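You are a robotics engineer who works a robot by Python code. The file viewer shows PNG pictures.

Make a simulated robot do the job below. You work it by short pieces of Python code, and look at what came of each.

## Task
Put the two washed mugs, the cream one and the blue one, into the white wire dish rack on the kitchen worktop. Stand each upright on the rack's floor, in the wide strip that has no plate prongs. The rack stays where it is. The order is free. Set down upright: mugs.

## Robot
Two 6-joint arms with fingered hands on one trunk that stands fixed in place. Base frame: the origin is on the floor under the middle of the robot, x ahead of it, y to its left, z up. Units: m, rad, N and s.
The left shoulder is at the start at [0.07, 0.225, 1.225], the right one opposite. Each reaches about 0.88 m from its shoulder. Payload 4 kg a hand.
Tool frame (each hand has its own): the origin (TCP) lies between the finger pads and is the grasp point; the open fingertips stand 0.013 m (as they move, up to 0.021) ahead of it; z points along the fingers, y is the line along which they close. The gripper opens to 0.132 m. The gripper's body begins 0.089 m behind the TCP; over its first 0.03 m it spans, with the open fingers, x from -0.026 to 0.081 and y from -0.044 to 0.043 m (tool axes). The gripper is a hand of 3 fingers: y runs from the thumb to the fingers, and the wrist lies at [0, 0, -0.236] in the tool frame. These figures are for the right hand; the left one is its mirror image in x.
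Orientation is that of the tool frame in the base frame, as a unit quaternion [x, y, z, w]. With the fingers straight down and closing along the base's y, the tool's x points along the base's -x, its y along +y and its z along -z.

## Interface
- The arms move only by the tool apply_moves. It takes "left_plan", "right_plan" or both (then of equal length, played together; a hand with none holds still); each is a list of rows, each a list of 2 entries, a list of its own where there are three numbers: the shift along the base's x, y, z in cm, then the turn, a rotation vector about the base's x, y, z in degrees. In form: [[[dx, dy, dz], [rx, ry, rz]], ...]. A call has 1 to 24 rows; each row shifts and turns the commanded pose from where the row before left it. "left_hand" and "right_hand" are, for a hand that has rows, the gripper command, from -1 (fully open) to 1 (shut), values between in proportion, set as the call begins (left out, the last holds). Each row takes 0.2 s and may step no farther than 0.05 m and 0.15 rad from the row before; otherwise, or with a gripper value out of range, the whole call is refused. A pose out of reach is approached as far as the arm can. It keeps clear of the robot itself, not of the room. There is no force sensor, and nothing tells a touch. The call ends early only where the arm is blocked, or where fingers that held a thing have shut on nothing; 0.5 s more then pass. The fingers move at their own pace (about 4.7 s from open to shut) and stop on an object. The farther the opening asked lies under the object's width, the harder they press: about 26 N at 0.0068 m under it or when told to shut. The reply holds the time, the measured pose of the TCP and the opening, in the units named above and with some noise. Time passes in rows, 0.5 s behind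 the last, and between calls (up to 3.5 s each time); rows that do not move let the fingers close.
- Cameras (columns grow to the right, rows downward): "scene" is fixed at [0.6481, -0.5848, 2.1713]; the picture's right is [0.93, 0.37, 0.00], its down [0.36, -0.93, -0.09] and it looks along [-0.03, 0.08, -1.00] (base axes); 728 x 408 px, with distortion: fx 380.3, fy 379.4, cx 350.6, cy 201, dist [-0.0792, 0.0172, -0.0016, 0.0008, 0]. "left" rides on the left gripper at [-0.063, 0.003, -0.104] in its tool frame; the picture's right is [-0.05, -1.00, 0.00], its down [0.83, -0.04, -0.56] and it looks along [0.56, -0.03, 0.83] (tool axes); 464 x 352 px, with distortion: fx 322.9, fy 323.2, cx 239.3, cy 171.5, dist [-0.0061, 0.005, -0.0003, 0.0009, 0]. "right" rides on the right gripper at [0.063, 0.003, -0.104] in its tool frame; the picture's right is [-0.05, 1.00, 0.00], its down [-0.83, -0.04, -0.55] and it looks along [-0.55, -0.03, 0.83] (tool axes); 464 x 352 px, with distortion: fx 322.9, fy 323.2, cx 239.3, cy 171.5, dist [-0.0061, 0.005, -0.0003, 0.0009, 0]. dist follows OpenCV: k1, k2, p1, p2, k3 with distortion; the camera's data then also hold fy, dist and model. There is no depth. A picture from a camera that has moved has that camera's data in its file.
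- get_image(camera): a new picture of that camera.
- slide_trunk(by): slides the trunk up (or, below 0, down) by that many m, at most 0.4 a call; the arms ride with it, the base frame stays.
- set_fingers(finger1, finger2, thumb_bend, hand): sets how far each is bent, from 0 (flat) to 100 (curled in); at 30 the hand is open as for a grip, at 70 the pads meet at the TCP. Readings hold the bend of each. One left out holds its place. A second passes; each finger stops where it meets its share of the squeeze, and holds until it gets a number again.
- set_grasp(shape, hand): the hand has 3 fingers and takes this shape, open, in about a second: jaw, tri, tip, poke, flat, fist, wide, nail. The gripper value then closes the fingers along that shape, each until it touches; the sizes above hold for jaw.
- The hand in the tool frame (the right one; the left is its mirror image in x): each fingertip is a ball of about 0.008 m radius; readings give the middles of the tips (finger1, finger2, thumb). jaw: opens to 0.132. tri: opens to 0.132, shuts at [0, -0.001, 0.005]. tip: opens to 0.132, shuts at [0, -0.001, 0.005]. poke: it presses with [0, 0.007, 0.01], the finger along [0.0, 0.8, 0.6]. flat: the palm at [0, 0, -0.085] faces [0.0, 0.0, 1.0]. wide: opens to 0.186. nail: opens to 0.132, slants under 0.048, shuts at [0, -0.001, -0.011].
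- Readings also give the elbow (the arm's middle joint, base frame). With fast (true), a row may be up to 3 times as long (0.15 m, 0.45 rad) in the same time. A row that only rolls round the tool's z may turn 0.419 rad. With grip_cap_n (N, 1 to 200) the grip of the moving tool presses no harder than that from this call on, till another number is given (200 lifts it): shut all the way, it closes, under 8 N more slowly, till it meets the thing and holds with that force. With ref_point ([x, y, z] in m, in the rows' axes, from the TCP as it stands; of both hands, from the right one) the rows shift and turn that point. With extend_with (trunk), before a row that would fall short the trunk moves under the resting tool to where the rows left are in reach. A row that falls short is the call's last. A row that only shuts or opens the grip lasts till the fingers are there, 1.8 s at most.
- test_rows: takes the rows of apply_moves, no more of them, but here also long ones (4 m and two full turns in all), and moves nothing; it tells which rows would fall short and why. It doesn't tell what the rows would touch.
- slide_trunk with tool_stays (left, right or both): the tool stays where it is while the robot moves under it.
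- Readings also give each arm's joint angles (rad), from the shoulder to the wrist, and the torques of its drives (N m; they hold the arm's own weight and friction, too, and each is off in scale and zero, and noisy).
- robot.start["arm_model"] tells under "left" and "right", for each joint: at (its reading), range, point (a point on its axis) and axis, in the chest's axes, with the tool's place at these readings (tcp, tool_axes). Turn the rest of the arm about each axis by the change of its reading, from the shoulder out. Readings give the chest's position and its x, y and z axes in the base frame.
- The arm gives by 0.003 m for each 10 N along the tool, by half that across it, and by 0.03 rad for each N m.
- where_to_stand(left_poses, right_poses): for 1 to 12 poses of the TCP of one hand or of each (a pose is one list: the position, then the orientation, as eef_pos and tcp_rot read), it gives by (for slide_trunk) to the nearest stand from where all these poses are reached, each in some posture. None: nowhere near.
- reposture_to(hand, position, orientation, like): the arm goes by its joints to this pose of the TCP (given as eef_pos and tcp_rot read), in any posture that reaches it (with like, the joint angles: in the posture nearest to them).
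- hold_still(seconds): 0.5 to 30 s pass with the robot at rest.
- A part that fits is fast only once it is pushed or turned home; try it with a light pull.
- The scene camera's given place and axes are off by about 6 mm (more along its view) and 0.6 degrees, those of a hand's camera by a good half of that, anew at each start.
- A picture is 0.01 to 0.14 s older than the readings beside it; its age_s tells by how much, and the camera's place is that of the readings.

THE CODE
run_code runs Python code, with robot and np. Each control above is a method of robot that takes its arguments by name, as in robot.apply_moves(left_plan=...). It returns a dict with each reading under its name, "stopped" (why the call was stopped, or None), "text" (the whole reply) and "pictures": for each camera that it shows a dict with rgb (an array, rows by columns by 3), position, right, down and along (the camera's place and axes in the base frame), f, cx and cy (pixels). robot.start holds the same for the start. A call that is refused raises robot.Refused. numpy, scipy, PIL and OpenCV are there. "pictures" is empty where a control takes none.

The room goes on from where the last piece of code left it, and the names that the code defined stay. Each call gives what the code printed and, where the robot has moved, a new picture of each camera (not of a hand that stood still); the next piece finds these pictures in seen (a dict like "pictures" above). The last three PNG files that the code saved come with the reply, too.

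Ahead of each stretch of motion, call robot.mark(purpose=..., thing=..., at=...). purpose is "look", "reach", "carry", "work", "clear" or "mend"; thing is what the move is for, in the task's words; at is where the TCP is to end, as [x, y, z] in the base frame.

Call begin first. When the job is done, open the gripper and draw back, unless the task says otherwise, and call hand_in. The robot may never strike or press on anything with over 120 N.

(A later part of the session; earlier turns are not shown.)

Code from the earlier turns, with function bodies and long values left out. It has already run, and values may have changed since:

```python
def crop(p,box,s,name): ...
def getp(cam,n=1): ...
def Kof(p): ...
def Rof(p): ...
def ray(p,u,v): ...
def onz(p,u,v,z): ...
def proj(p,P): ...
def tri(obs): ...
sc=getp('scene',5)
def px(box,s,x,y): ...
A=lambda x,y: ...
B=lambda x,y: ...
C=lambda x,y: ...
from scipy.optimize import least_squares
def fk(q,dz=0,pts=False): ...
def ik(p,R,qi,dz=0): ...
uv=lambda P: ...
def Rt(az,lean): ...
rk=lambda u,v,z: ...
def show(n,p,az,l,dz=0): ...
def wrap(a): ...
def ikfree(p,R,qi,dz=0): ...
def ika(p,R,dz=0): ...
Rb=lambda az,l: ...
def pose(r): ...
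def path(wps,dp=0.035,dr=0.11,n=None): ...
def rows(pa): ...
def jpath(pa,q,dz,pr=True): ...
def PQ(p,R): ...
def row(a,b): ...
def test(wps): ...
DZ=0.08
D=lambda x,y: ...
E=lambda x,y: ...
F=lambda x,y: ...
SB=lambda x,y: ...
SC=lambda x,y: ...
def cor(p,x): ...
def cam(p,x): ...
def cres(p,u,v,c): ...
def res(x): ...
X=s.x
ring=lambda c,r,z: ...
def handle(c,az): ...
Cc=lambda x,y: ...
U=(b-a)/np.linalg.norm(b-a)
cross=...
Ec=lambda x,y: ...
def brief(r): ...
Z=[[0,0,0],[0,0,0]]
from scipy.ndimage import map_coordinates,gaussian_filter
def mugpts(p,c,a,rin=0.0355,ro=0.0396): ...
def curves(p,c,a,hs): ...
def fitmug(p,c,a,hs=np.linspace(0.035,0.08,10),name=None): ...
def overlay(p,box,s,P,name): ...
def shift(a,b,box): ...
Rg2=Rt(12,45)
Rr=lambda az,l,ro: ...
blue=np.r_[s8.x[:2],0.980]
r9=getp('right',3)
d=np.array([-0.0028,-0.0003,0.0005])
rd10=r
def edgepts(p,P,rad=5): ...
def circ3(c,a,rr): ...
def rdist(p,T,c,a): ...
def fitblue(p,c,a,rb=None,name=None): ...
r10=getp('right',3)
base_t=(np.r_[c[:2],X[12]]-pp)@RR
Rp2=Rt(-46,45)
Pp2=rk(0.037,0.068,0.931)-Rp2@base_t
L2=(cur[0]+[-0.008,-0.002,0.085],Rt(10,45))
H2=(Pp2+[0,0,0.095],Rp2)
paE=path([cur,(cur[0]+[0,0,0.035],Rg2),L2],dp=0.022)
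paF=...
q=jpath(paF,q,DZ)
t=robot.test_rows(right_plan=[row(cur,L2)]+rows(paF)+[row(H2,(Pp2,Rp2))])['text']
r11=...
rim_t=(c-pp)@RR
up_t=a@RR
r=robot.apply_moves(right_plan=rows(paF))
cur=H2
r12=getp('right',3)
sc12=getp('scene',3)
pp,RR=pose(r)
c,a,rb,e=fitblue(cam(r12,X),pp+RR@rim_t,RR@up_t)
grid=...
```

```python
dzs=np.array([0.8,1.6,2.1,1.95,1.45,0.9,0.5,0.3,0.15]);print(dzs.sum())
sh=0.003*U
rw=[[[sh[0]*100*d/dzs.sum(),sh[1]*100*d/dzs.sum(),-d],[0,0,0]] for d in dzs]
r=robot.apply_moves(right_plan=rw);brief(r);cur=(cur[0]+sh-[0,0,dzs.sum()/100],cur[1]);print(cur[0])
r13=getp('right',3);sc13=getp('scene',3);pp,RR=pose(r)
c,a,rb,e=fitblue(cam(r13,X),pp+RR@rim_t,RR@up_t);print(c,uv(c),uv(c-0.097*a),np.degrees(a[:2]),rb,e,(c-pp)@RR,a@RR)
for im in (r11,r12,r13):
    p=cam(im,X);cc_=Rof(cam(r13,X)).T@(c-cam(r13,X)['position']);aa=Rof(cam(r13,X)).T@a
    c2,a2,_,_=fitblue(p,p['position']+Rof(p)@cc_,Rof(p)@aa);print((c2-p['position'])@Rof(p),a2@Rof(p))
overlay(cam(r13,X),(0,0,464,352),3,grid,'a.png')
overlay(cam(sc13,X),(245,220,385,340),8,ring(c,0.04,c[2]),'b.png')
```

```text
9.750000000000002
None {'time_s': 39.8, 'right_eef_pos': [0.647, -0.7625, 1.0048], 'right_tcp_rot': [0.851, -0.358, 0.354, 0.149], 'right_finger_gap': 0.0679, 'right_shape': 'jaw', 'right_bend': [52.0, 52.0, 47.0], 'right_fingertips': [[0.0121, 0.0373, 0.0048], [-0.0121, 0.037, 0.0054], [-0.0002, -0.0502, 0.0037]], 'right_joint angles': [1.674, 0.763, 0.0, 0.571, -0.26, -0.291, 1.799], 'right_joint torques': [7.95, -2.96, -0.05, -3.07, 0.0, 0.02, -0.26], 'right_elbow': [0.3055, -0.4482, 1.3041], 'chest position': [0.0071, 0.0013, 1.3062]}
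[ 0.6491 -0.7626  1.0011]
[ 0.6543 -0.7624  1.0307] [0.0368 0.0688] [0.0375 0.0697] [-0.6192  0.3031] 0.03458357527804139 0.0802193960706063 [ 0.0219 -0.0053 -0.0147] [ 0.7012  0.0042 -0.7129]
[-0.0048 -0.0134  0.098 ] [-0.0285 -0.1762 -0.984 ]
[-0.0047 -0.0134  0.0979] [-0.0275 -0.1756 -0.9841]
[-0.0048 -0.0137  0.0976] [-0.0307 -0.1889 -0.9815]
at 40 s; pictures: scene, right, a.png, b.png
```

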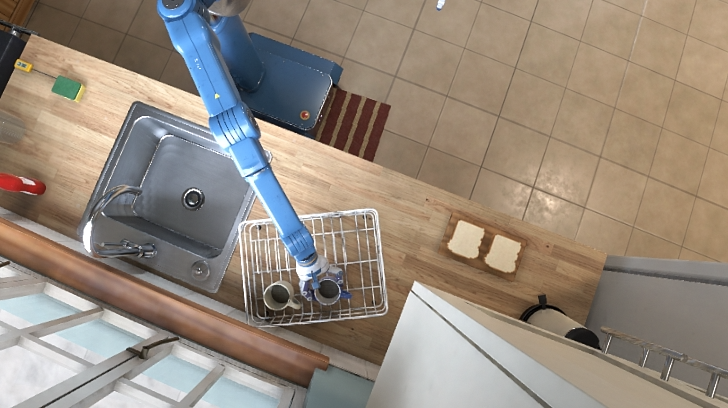

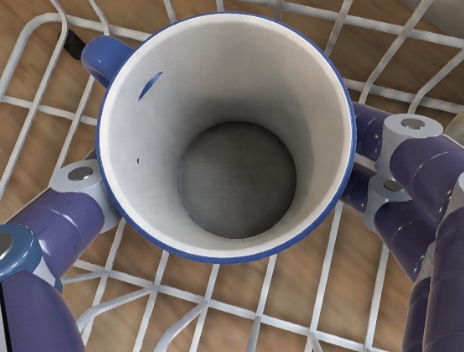

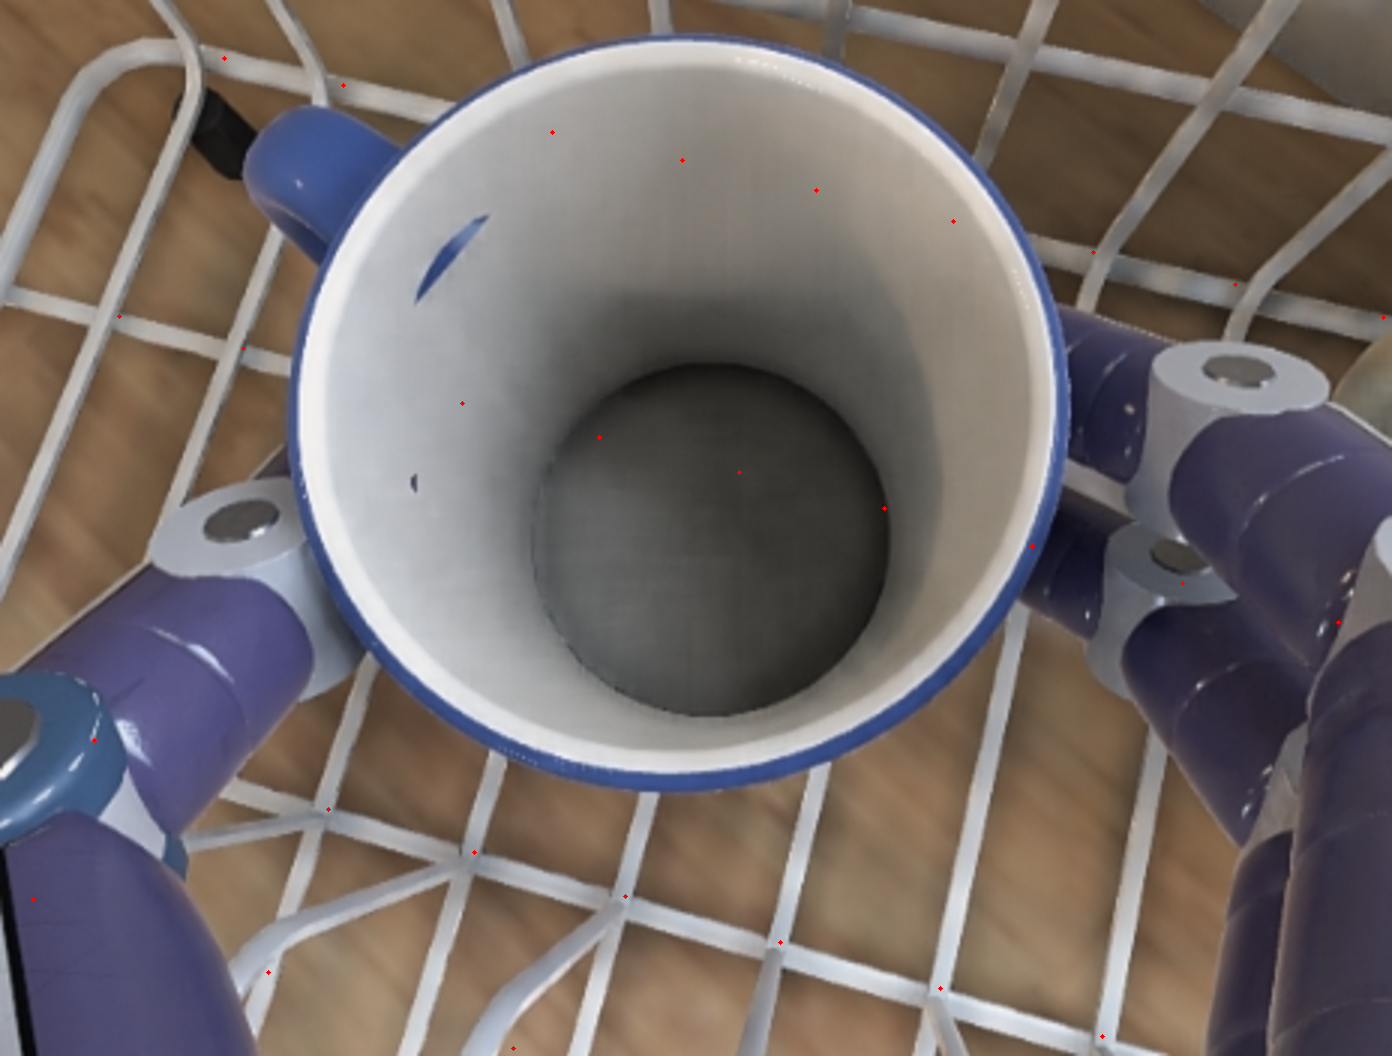

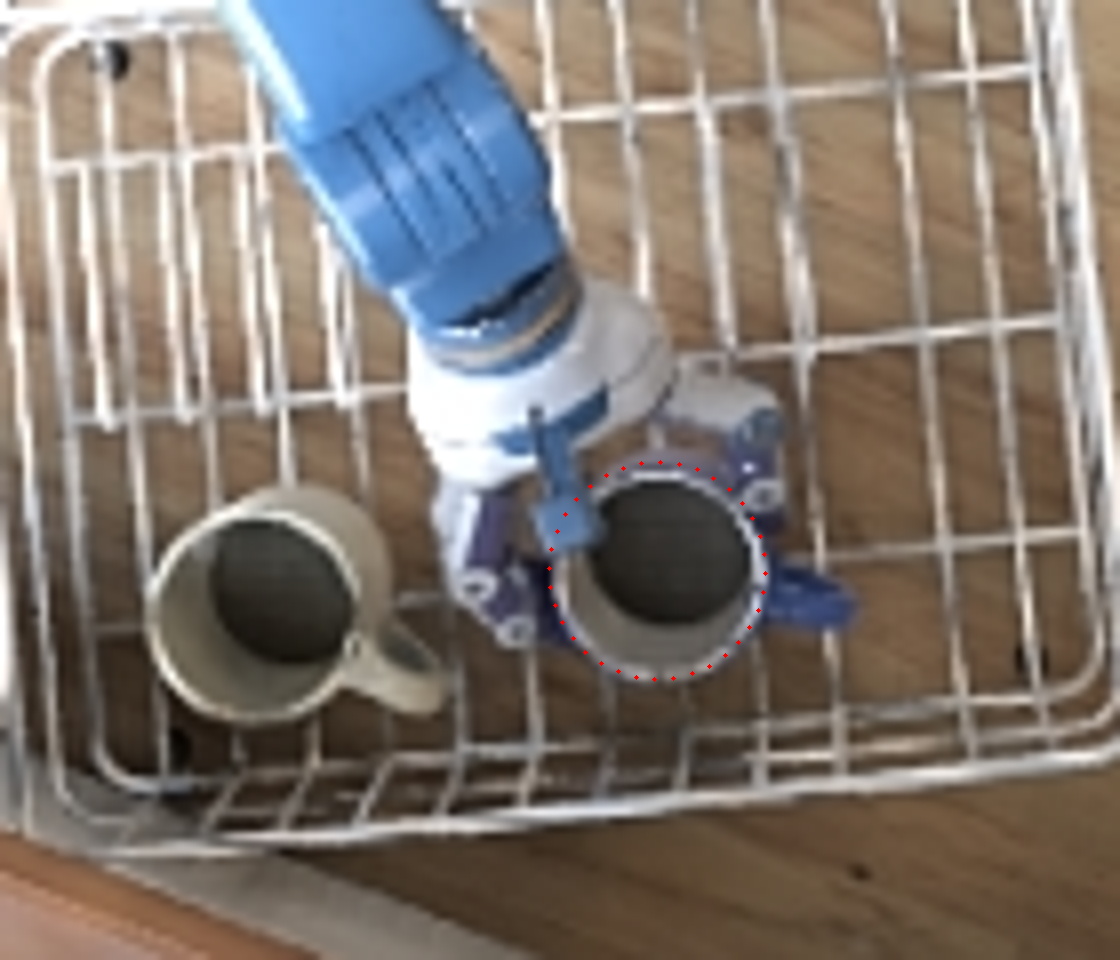

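```python
END=(np.array([0.58,-0.60,1.15]),Rt(-40,35))
paG=path([cur,(cur[0]+[-0.005,0.016,0.04],cur[1]),(cur[0]+[-0.018,0.045,0.09],Rt(-45,43)),END],dp=0.032)
q=jpath(paG,np.array(r['right_joint angles']),DZ)
t=robot.test_rows(right_plan=rows(paG))['text'];print(t)
robot.mark(purpose='clear',thing='the blue mug',at=END[0].round(3).tolist())
r=robot.apply_moves(right_plan=[Z],right_hand=-0.58);brief(r)
if 'every row' in t and r['right_finger_gap']>0.1:
    r=robot.apply_moves(right_plan=rows(paG));brief(r);cur=END
r14=getp('right',3);sc14=getp('scene',5)
overlay(cam(sc14,X),(228,195,400,340),7,np.r_[ring(c,0.04,1.0305),ring([0.5225,-0.8328],0.04,1.0305)],'a.png')
df=np.abs(sc14['rgb'].astype(int)-sc['rgb']).clip(0,85).astype(np.uint8)*3
crop(df,(0,0,728,408),2,'b.png')
```

```text
10 rows, max 3.2295883091641344 0.03754939847612405
[ 0.649 -0.763  1.001] [ 1.54  0.73  0.4  -0.11 -0.37  1.73] 0.0
[ 0.648 -0.759  1.011] [ 1.64  0.74  0.51 -0.24 -0.33  1.81] 0.0
[ 0.646 -0.752  1.029] [ 1.78  0.76  0.67 -0.5  -0.29  1.99] 0.0
[ 0.641 -0.739  1.057] [ 1.96  0.79  0.84 -0.84 -0.3   2.23] 0.0
[ 0.634 -0.724  1.084] [ 2.11  0.82  0.97 -1.06 -0.36  2.36] 0.0
[ 0.626 -0.705  1.102] [ 2.24  0.84  1.09 -1.2  -0.42  2.43] 0.0
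[ 0.616 -0.684  1.119] [ 2.36  0.87  1.2  -1.3  -0.49  2.48] 0.0
[ 0.605 -0.659  1.133] [ 2.48  0.89  1.31 -1.38 -0.56  2.52] 0.0
[ 0.593 -0.631  1.144] [ 2.59  0.91  1.43 -1.44 -0.64  2.56] 0.0
[ 0.585 -0.611  1.148] [ 2.65  0.92  1.51 -1.48 -0.69  2.6 ] 0.0
[ 0.58 -0.6   1.15] [ 2.68  0.93  1.55 -1.5  -0.71  2.62] 0.0
every row is in reach
right fingertips at the last pose, as now bent (base frame): [[0.563, -0.637, 1.153], [0.548, -0.624, 1.14], [0.611, -0.563, 1.147]]
None {'time_s': 41.1, 'right_eef_pos': [0.6465, -0.7634, 1.0021], 'right_tcp_rot': [0.85, -0.363, 0.35, 0.15], 'right_finger_gap': 0.1057, 'right_shape': 'jaw', 'right_bend': [38.0, 38.0, 38.0], 'right_fingertips': [[0.0128, 0.0606, 0.0058], [-0.0117, 0.0607, 0.0053], [0.0001, -0.0614, 0.0035]], 'right_joint angles': [1.667, 0.761, 0.0, 0.567, -0.272, -0.297, 1.822], 'right_joint torques': [9.99, -1.9, -0.69, -4.49, -0.21, 0.6, -0.3], 'right_elbow': [0.3054, -0.4465, 1.2995], 'chest position': [0.0087, 0.0004, 1.3061]}
None {'time_s': 43.6, 'right_eef_pos': [0.577, -0.5973, 1.1529], 'right_tcp_rot': [0.896, -0.328, 0.282, 0.104], 'right_finger_gap': 0.1061, 'right_shape': 'jaw', 'right_bend': [38.0, 38.0, 38.0], 'right_fingertips': [[0.0128, 0.0606, 0.0058], [-0.0117, 0.0607, 0.0053], [0.0001, -0.0614, 0.0035]], 'right_joint angles': [2.744, 0.972, 0.0, 1.593, -1.559, -0.763, 2.639], 'right_joint torques': [6.52, -13.63, -0.19, -2.59, -0.48, 0.41, -0.32], 'right_elbow': [0.1665, -0.4939, 1.4602], 'chest position': [0.0067, 0.0008, 1.3063]}
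at 44 s; pictures: scene, right, a.png, b.png
```

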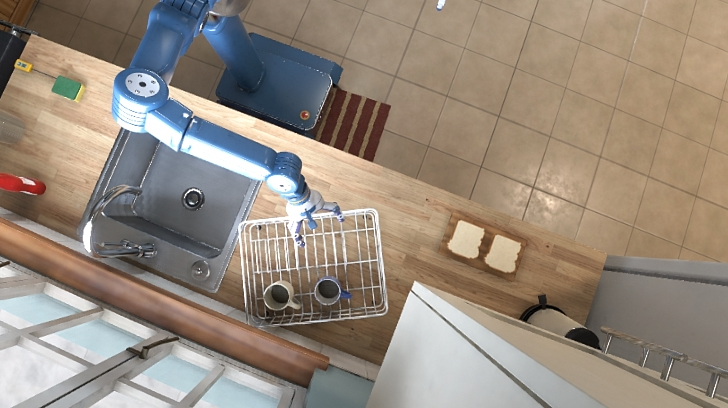

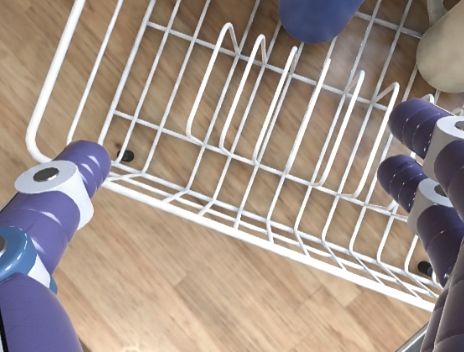

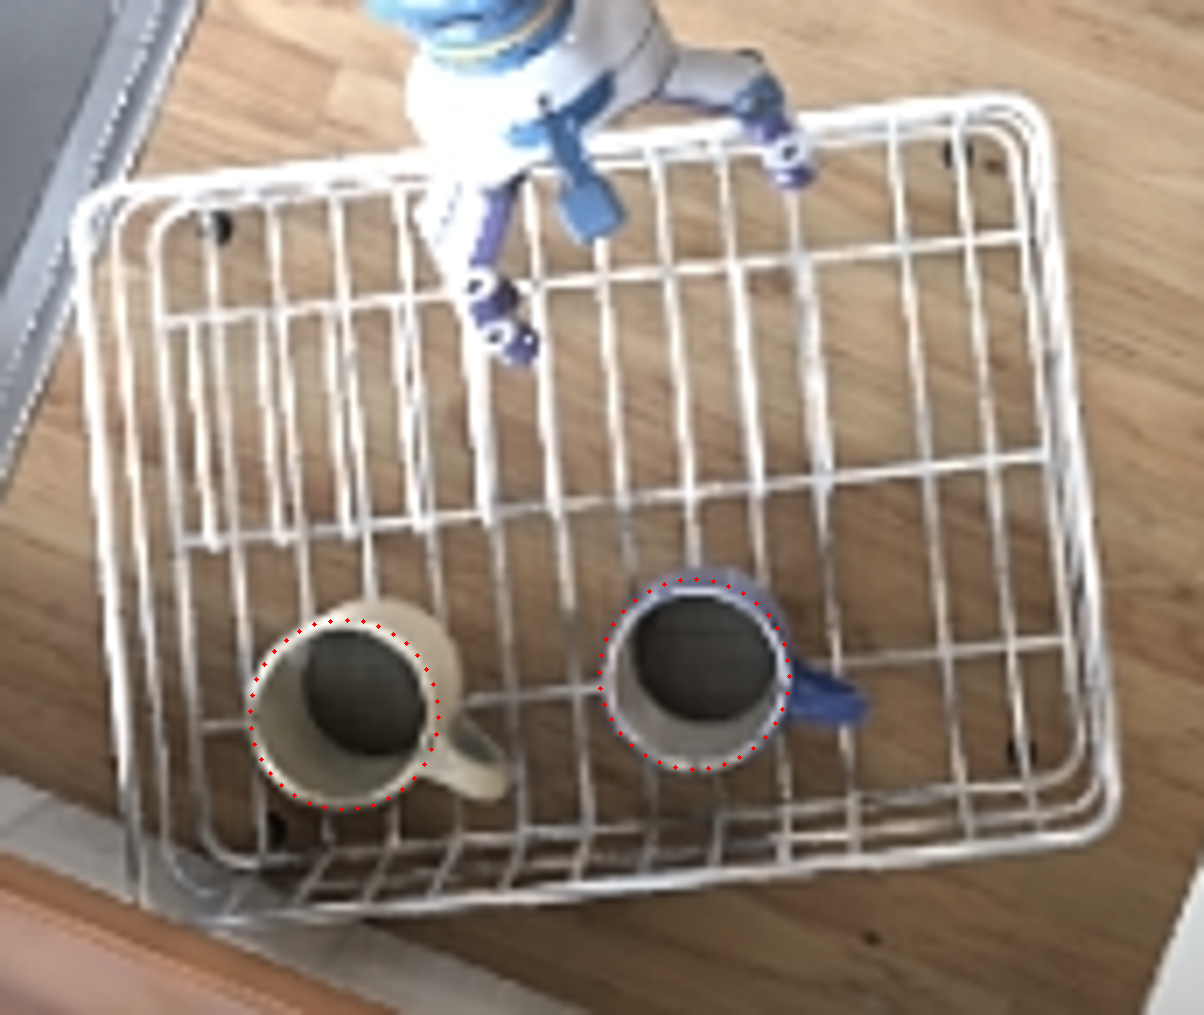

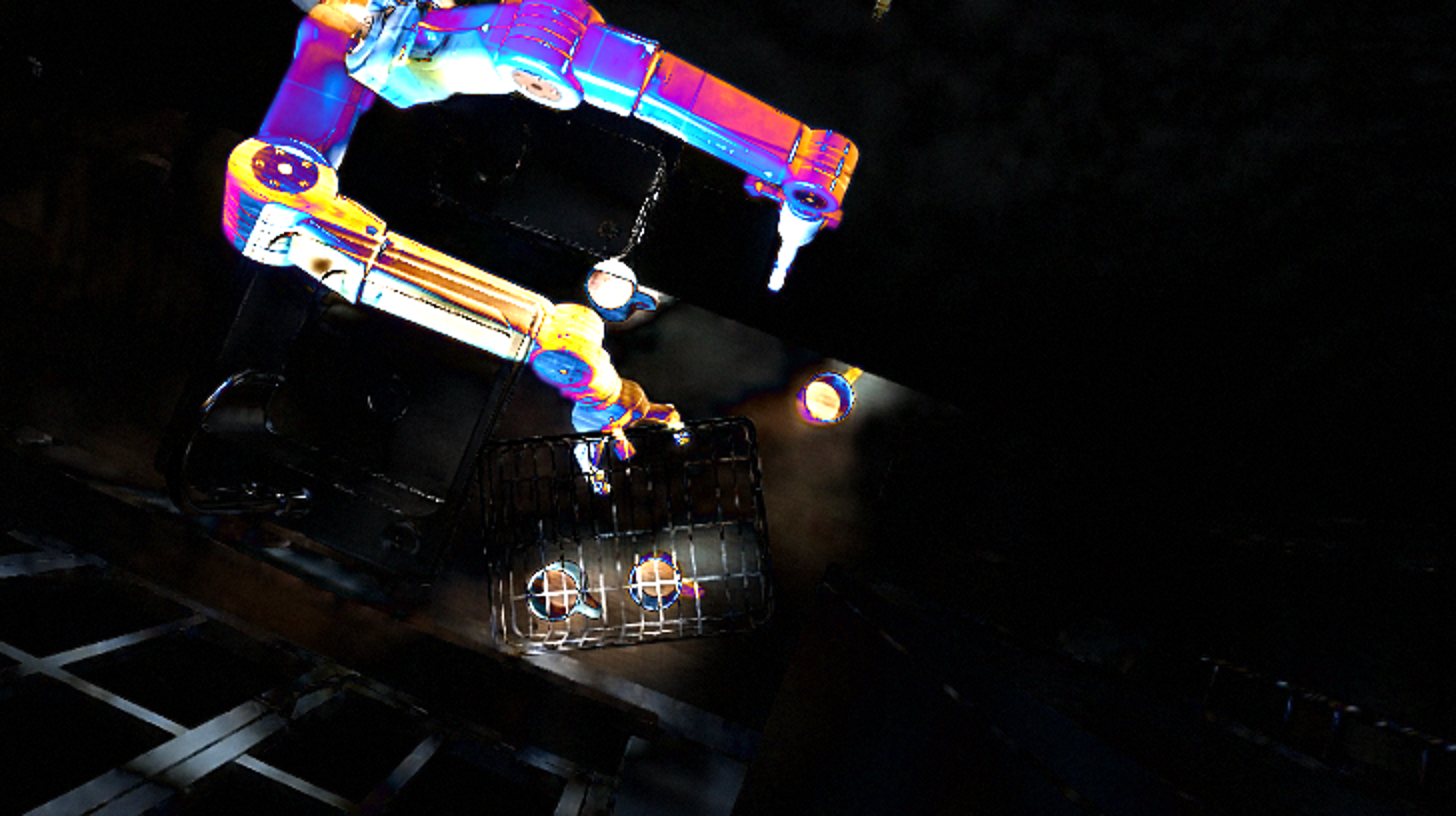

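Request:
hand_in()

```text
Handed in.
```

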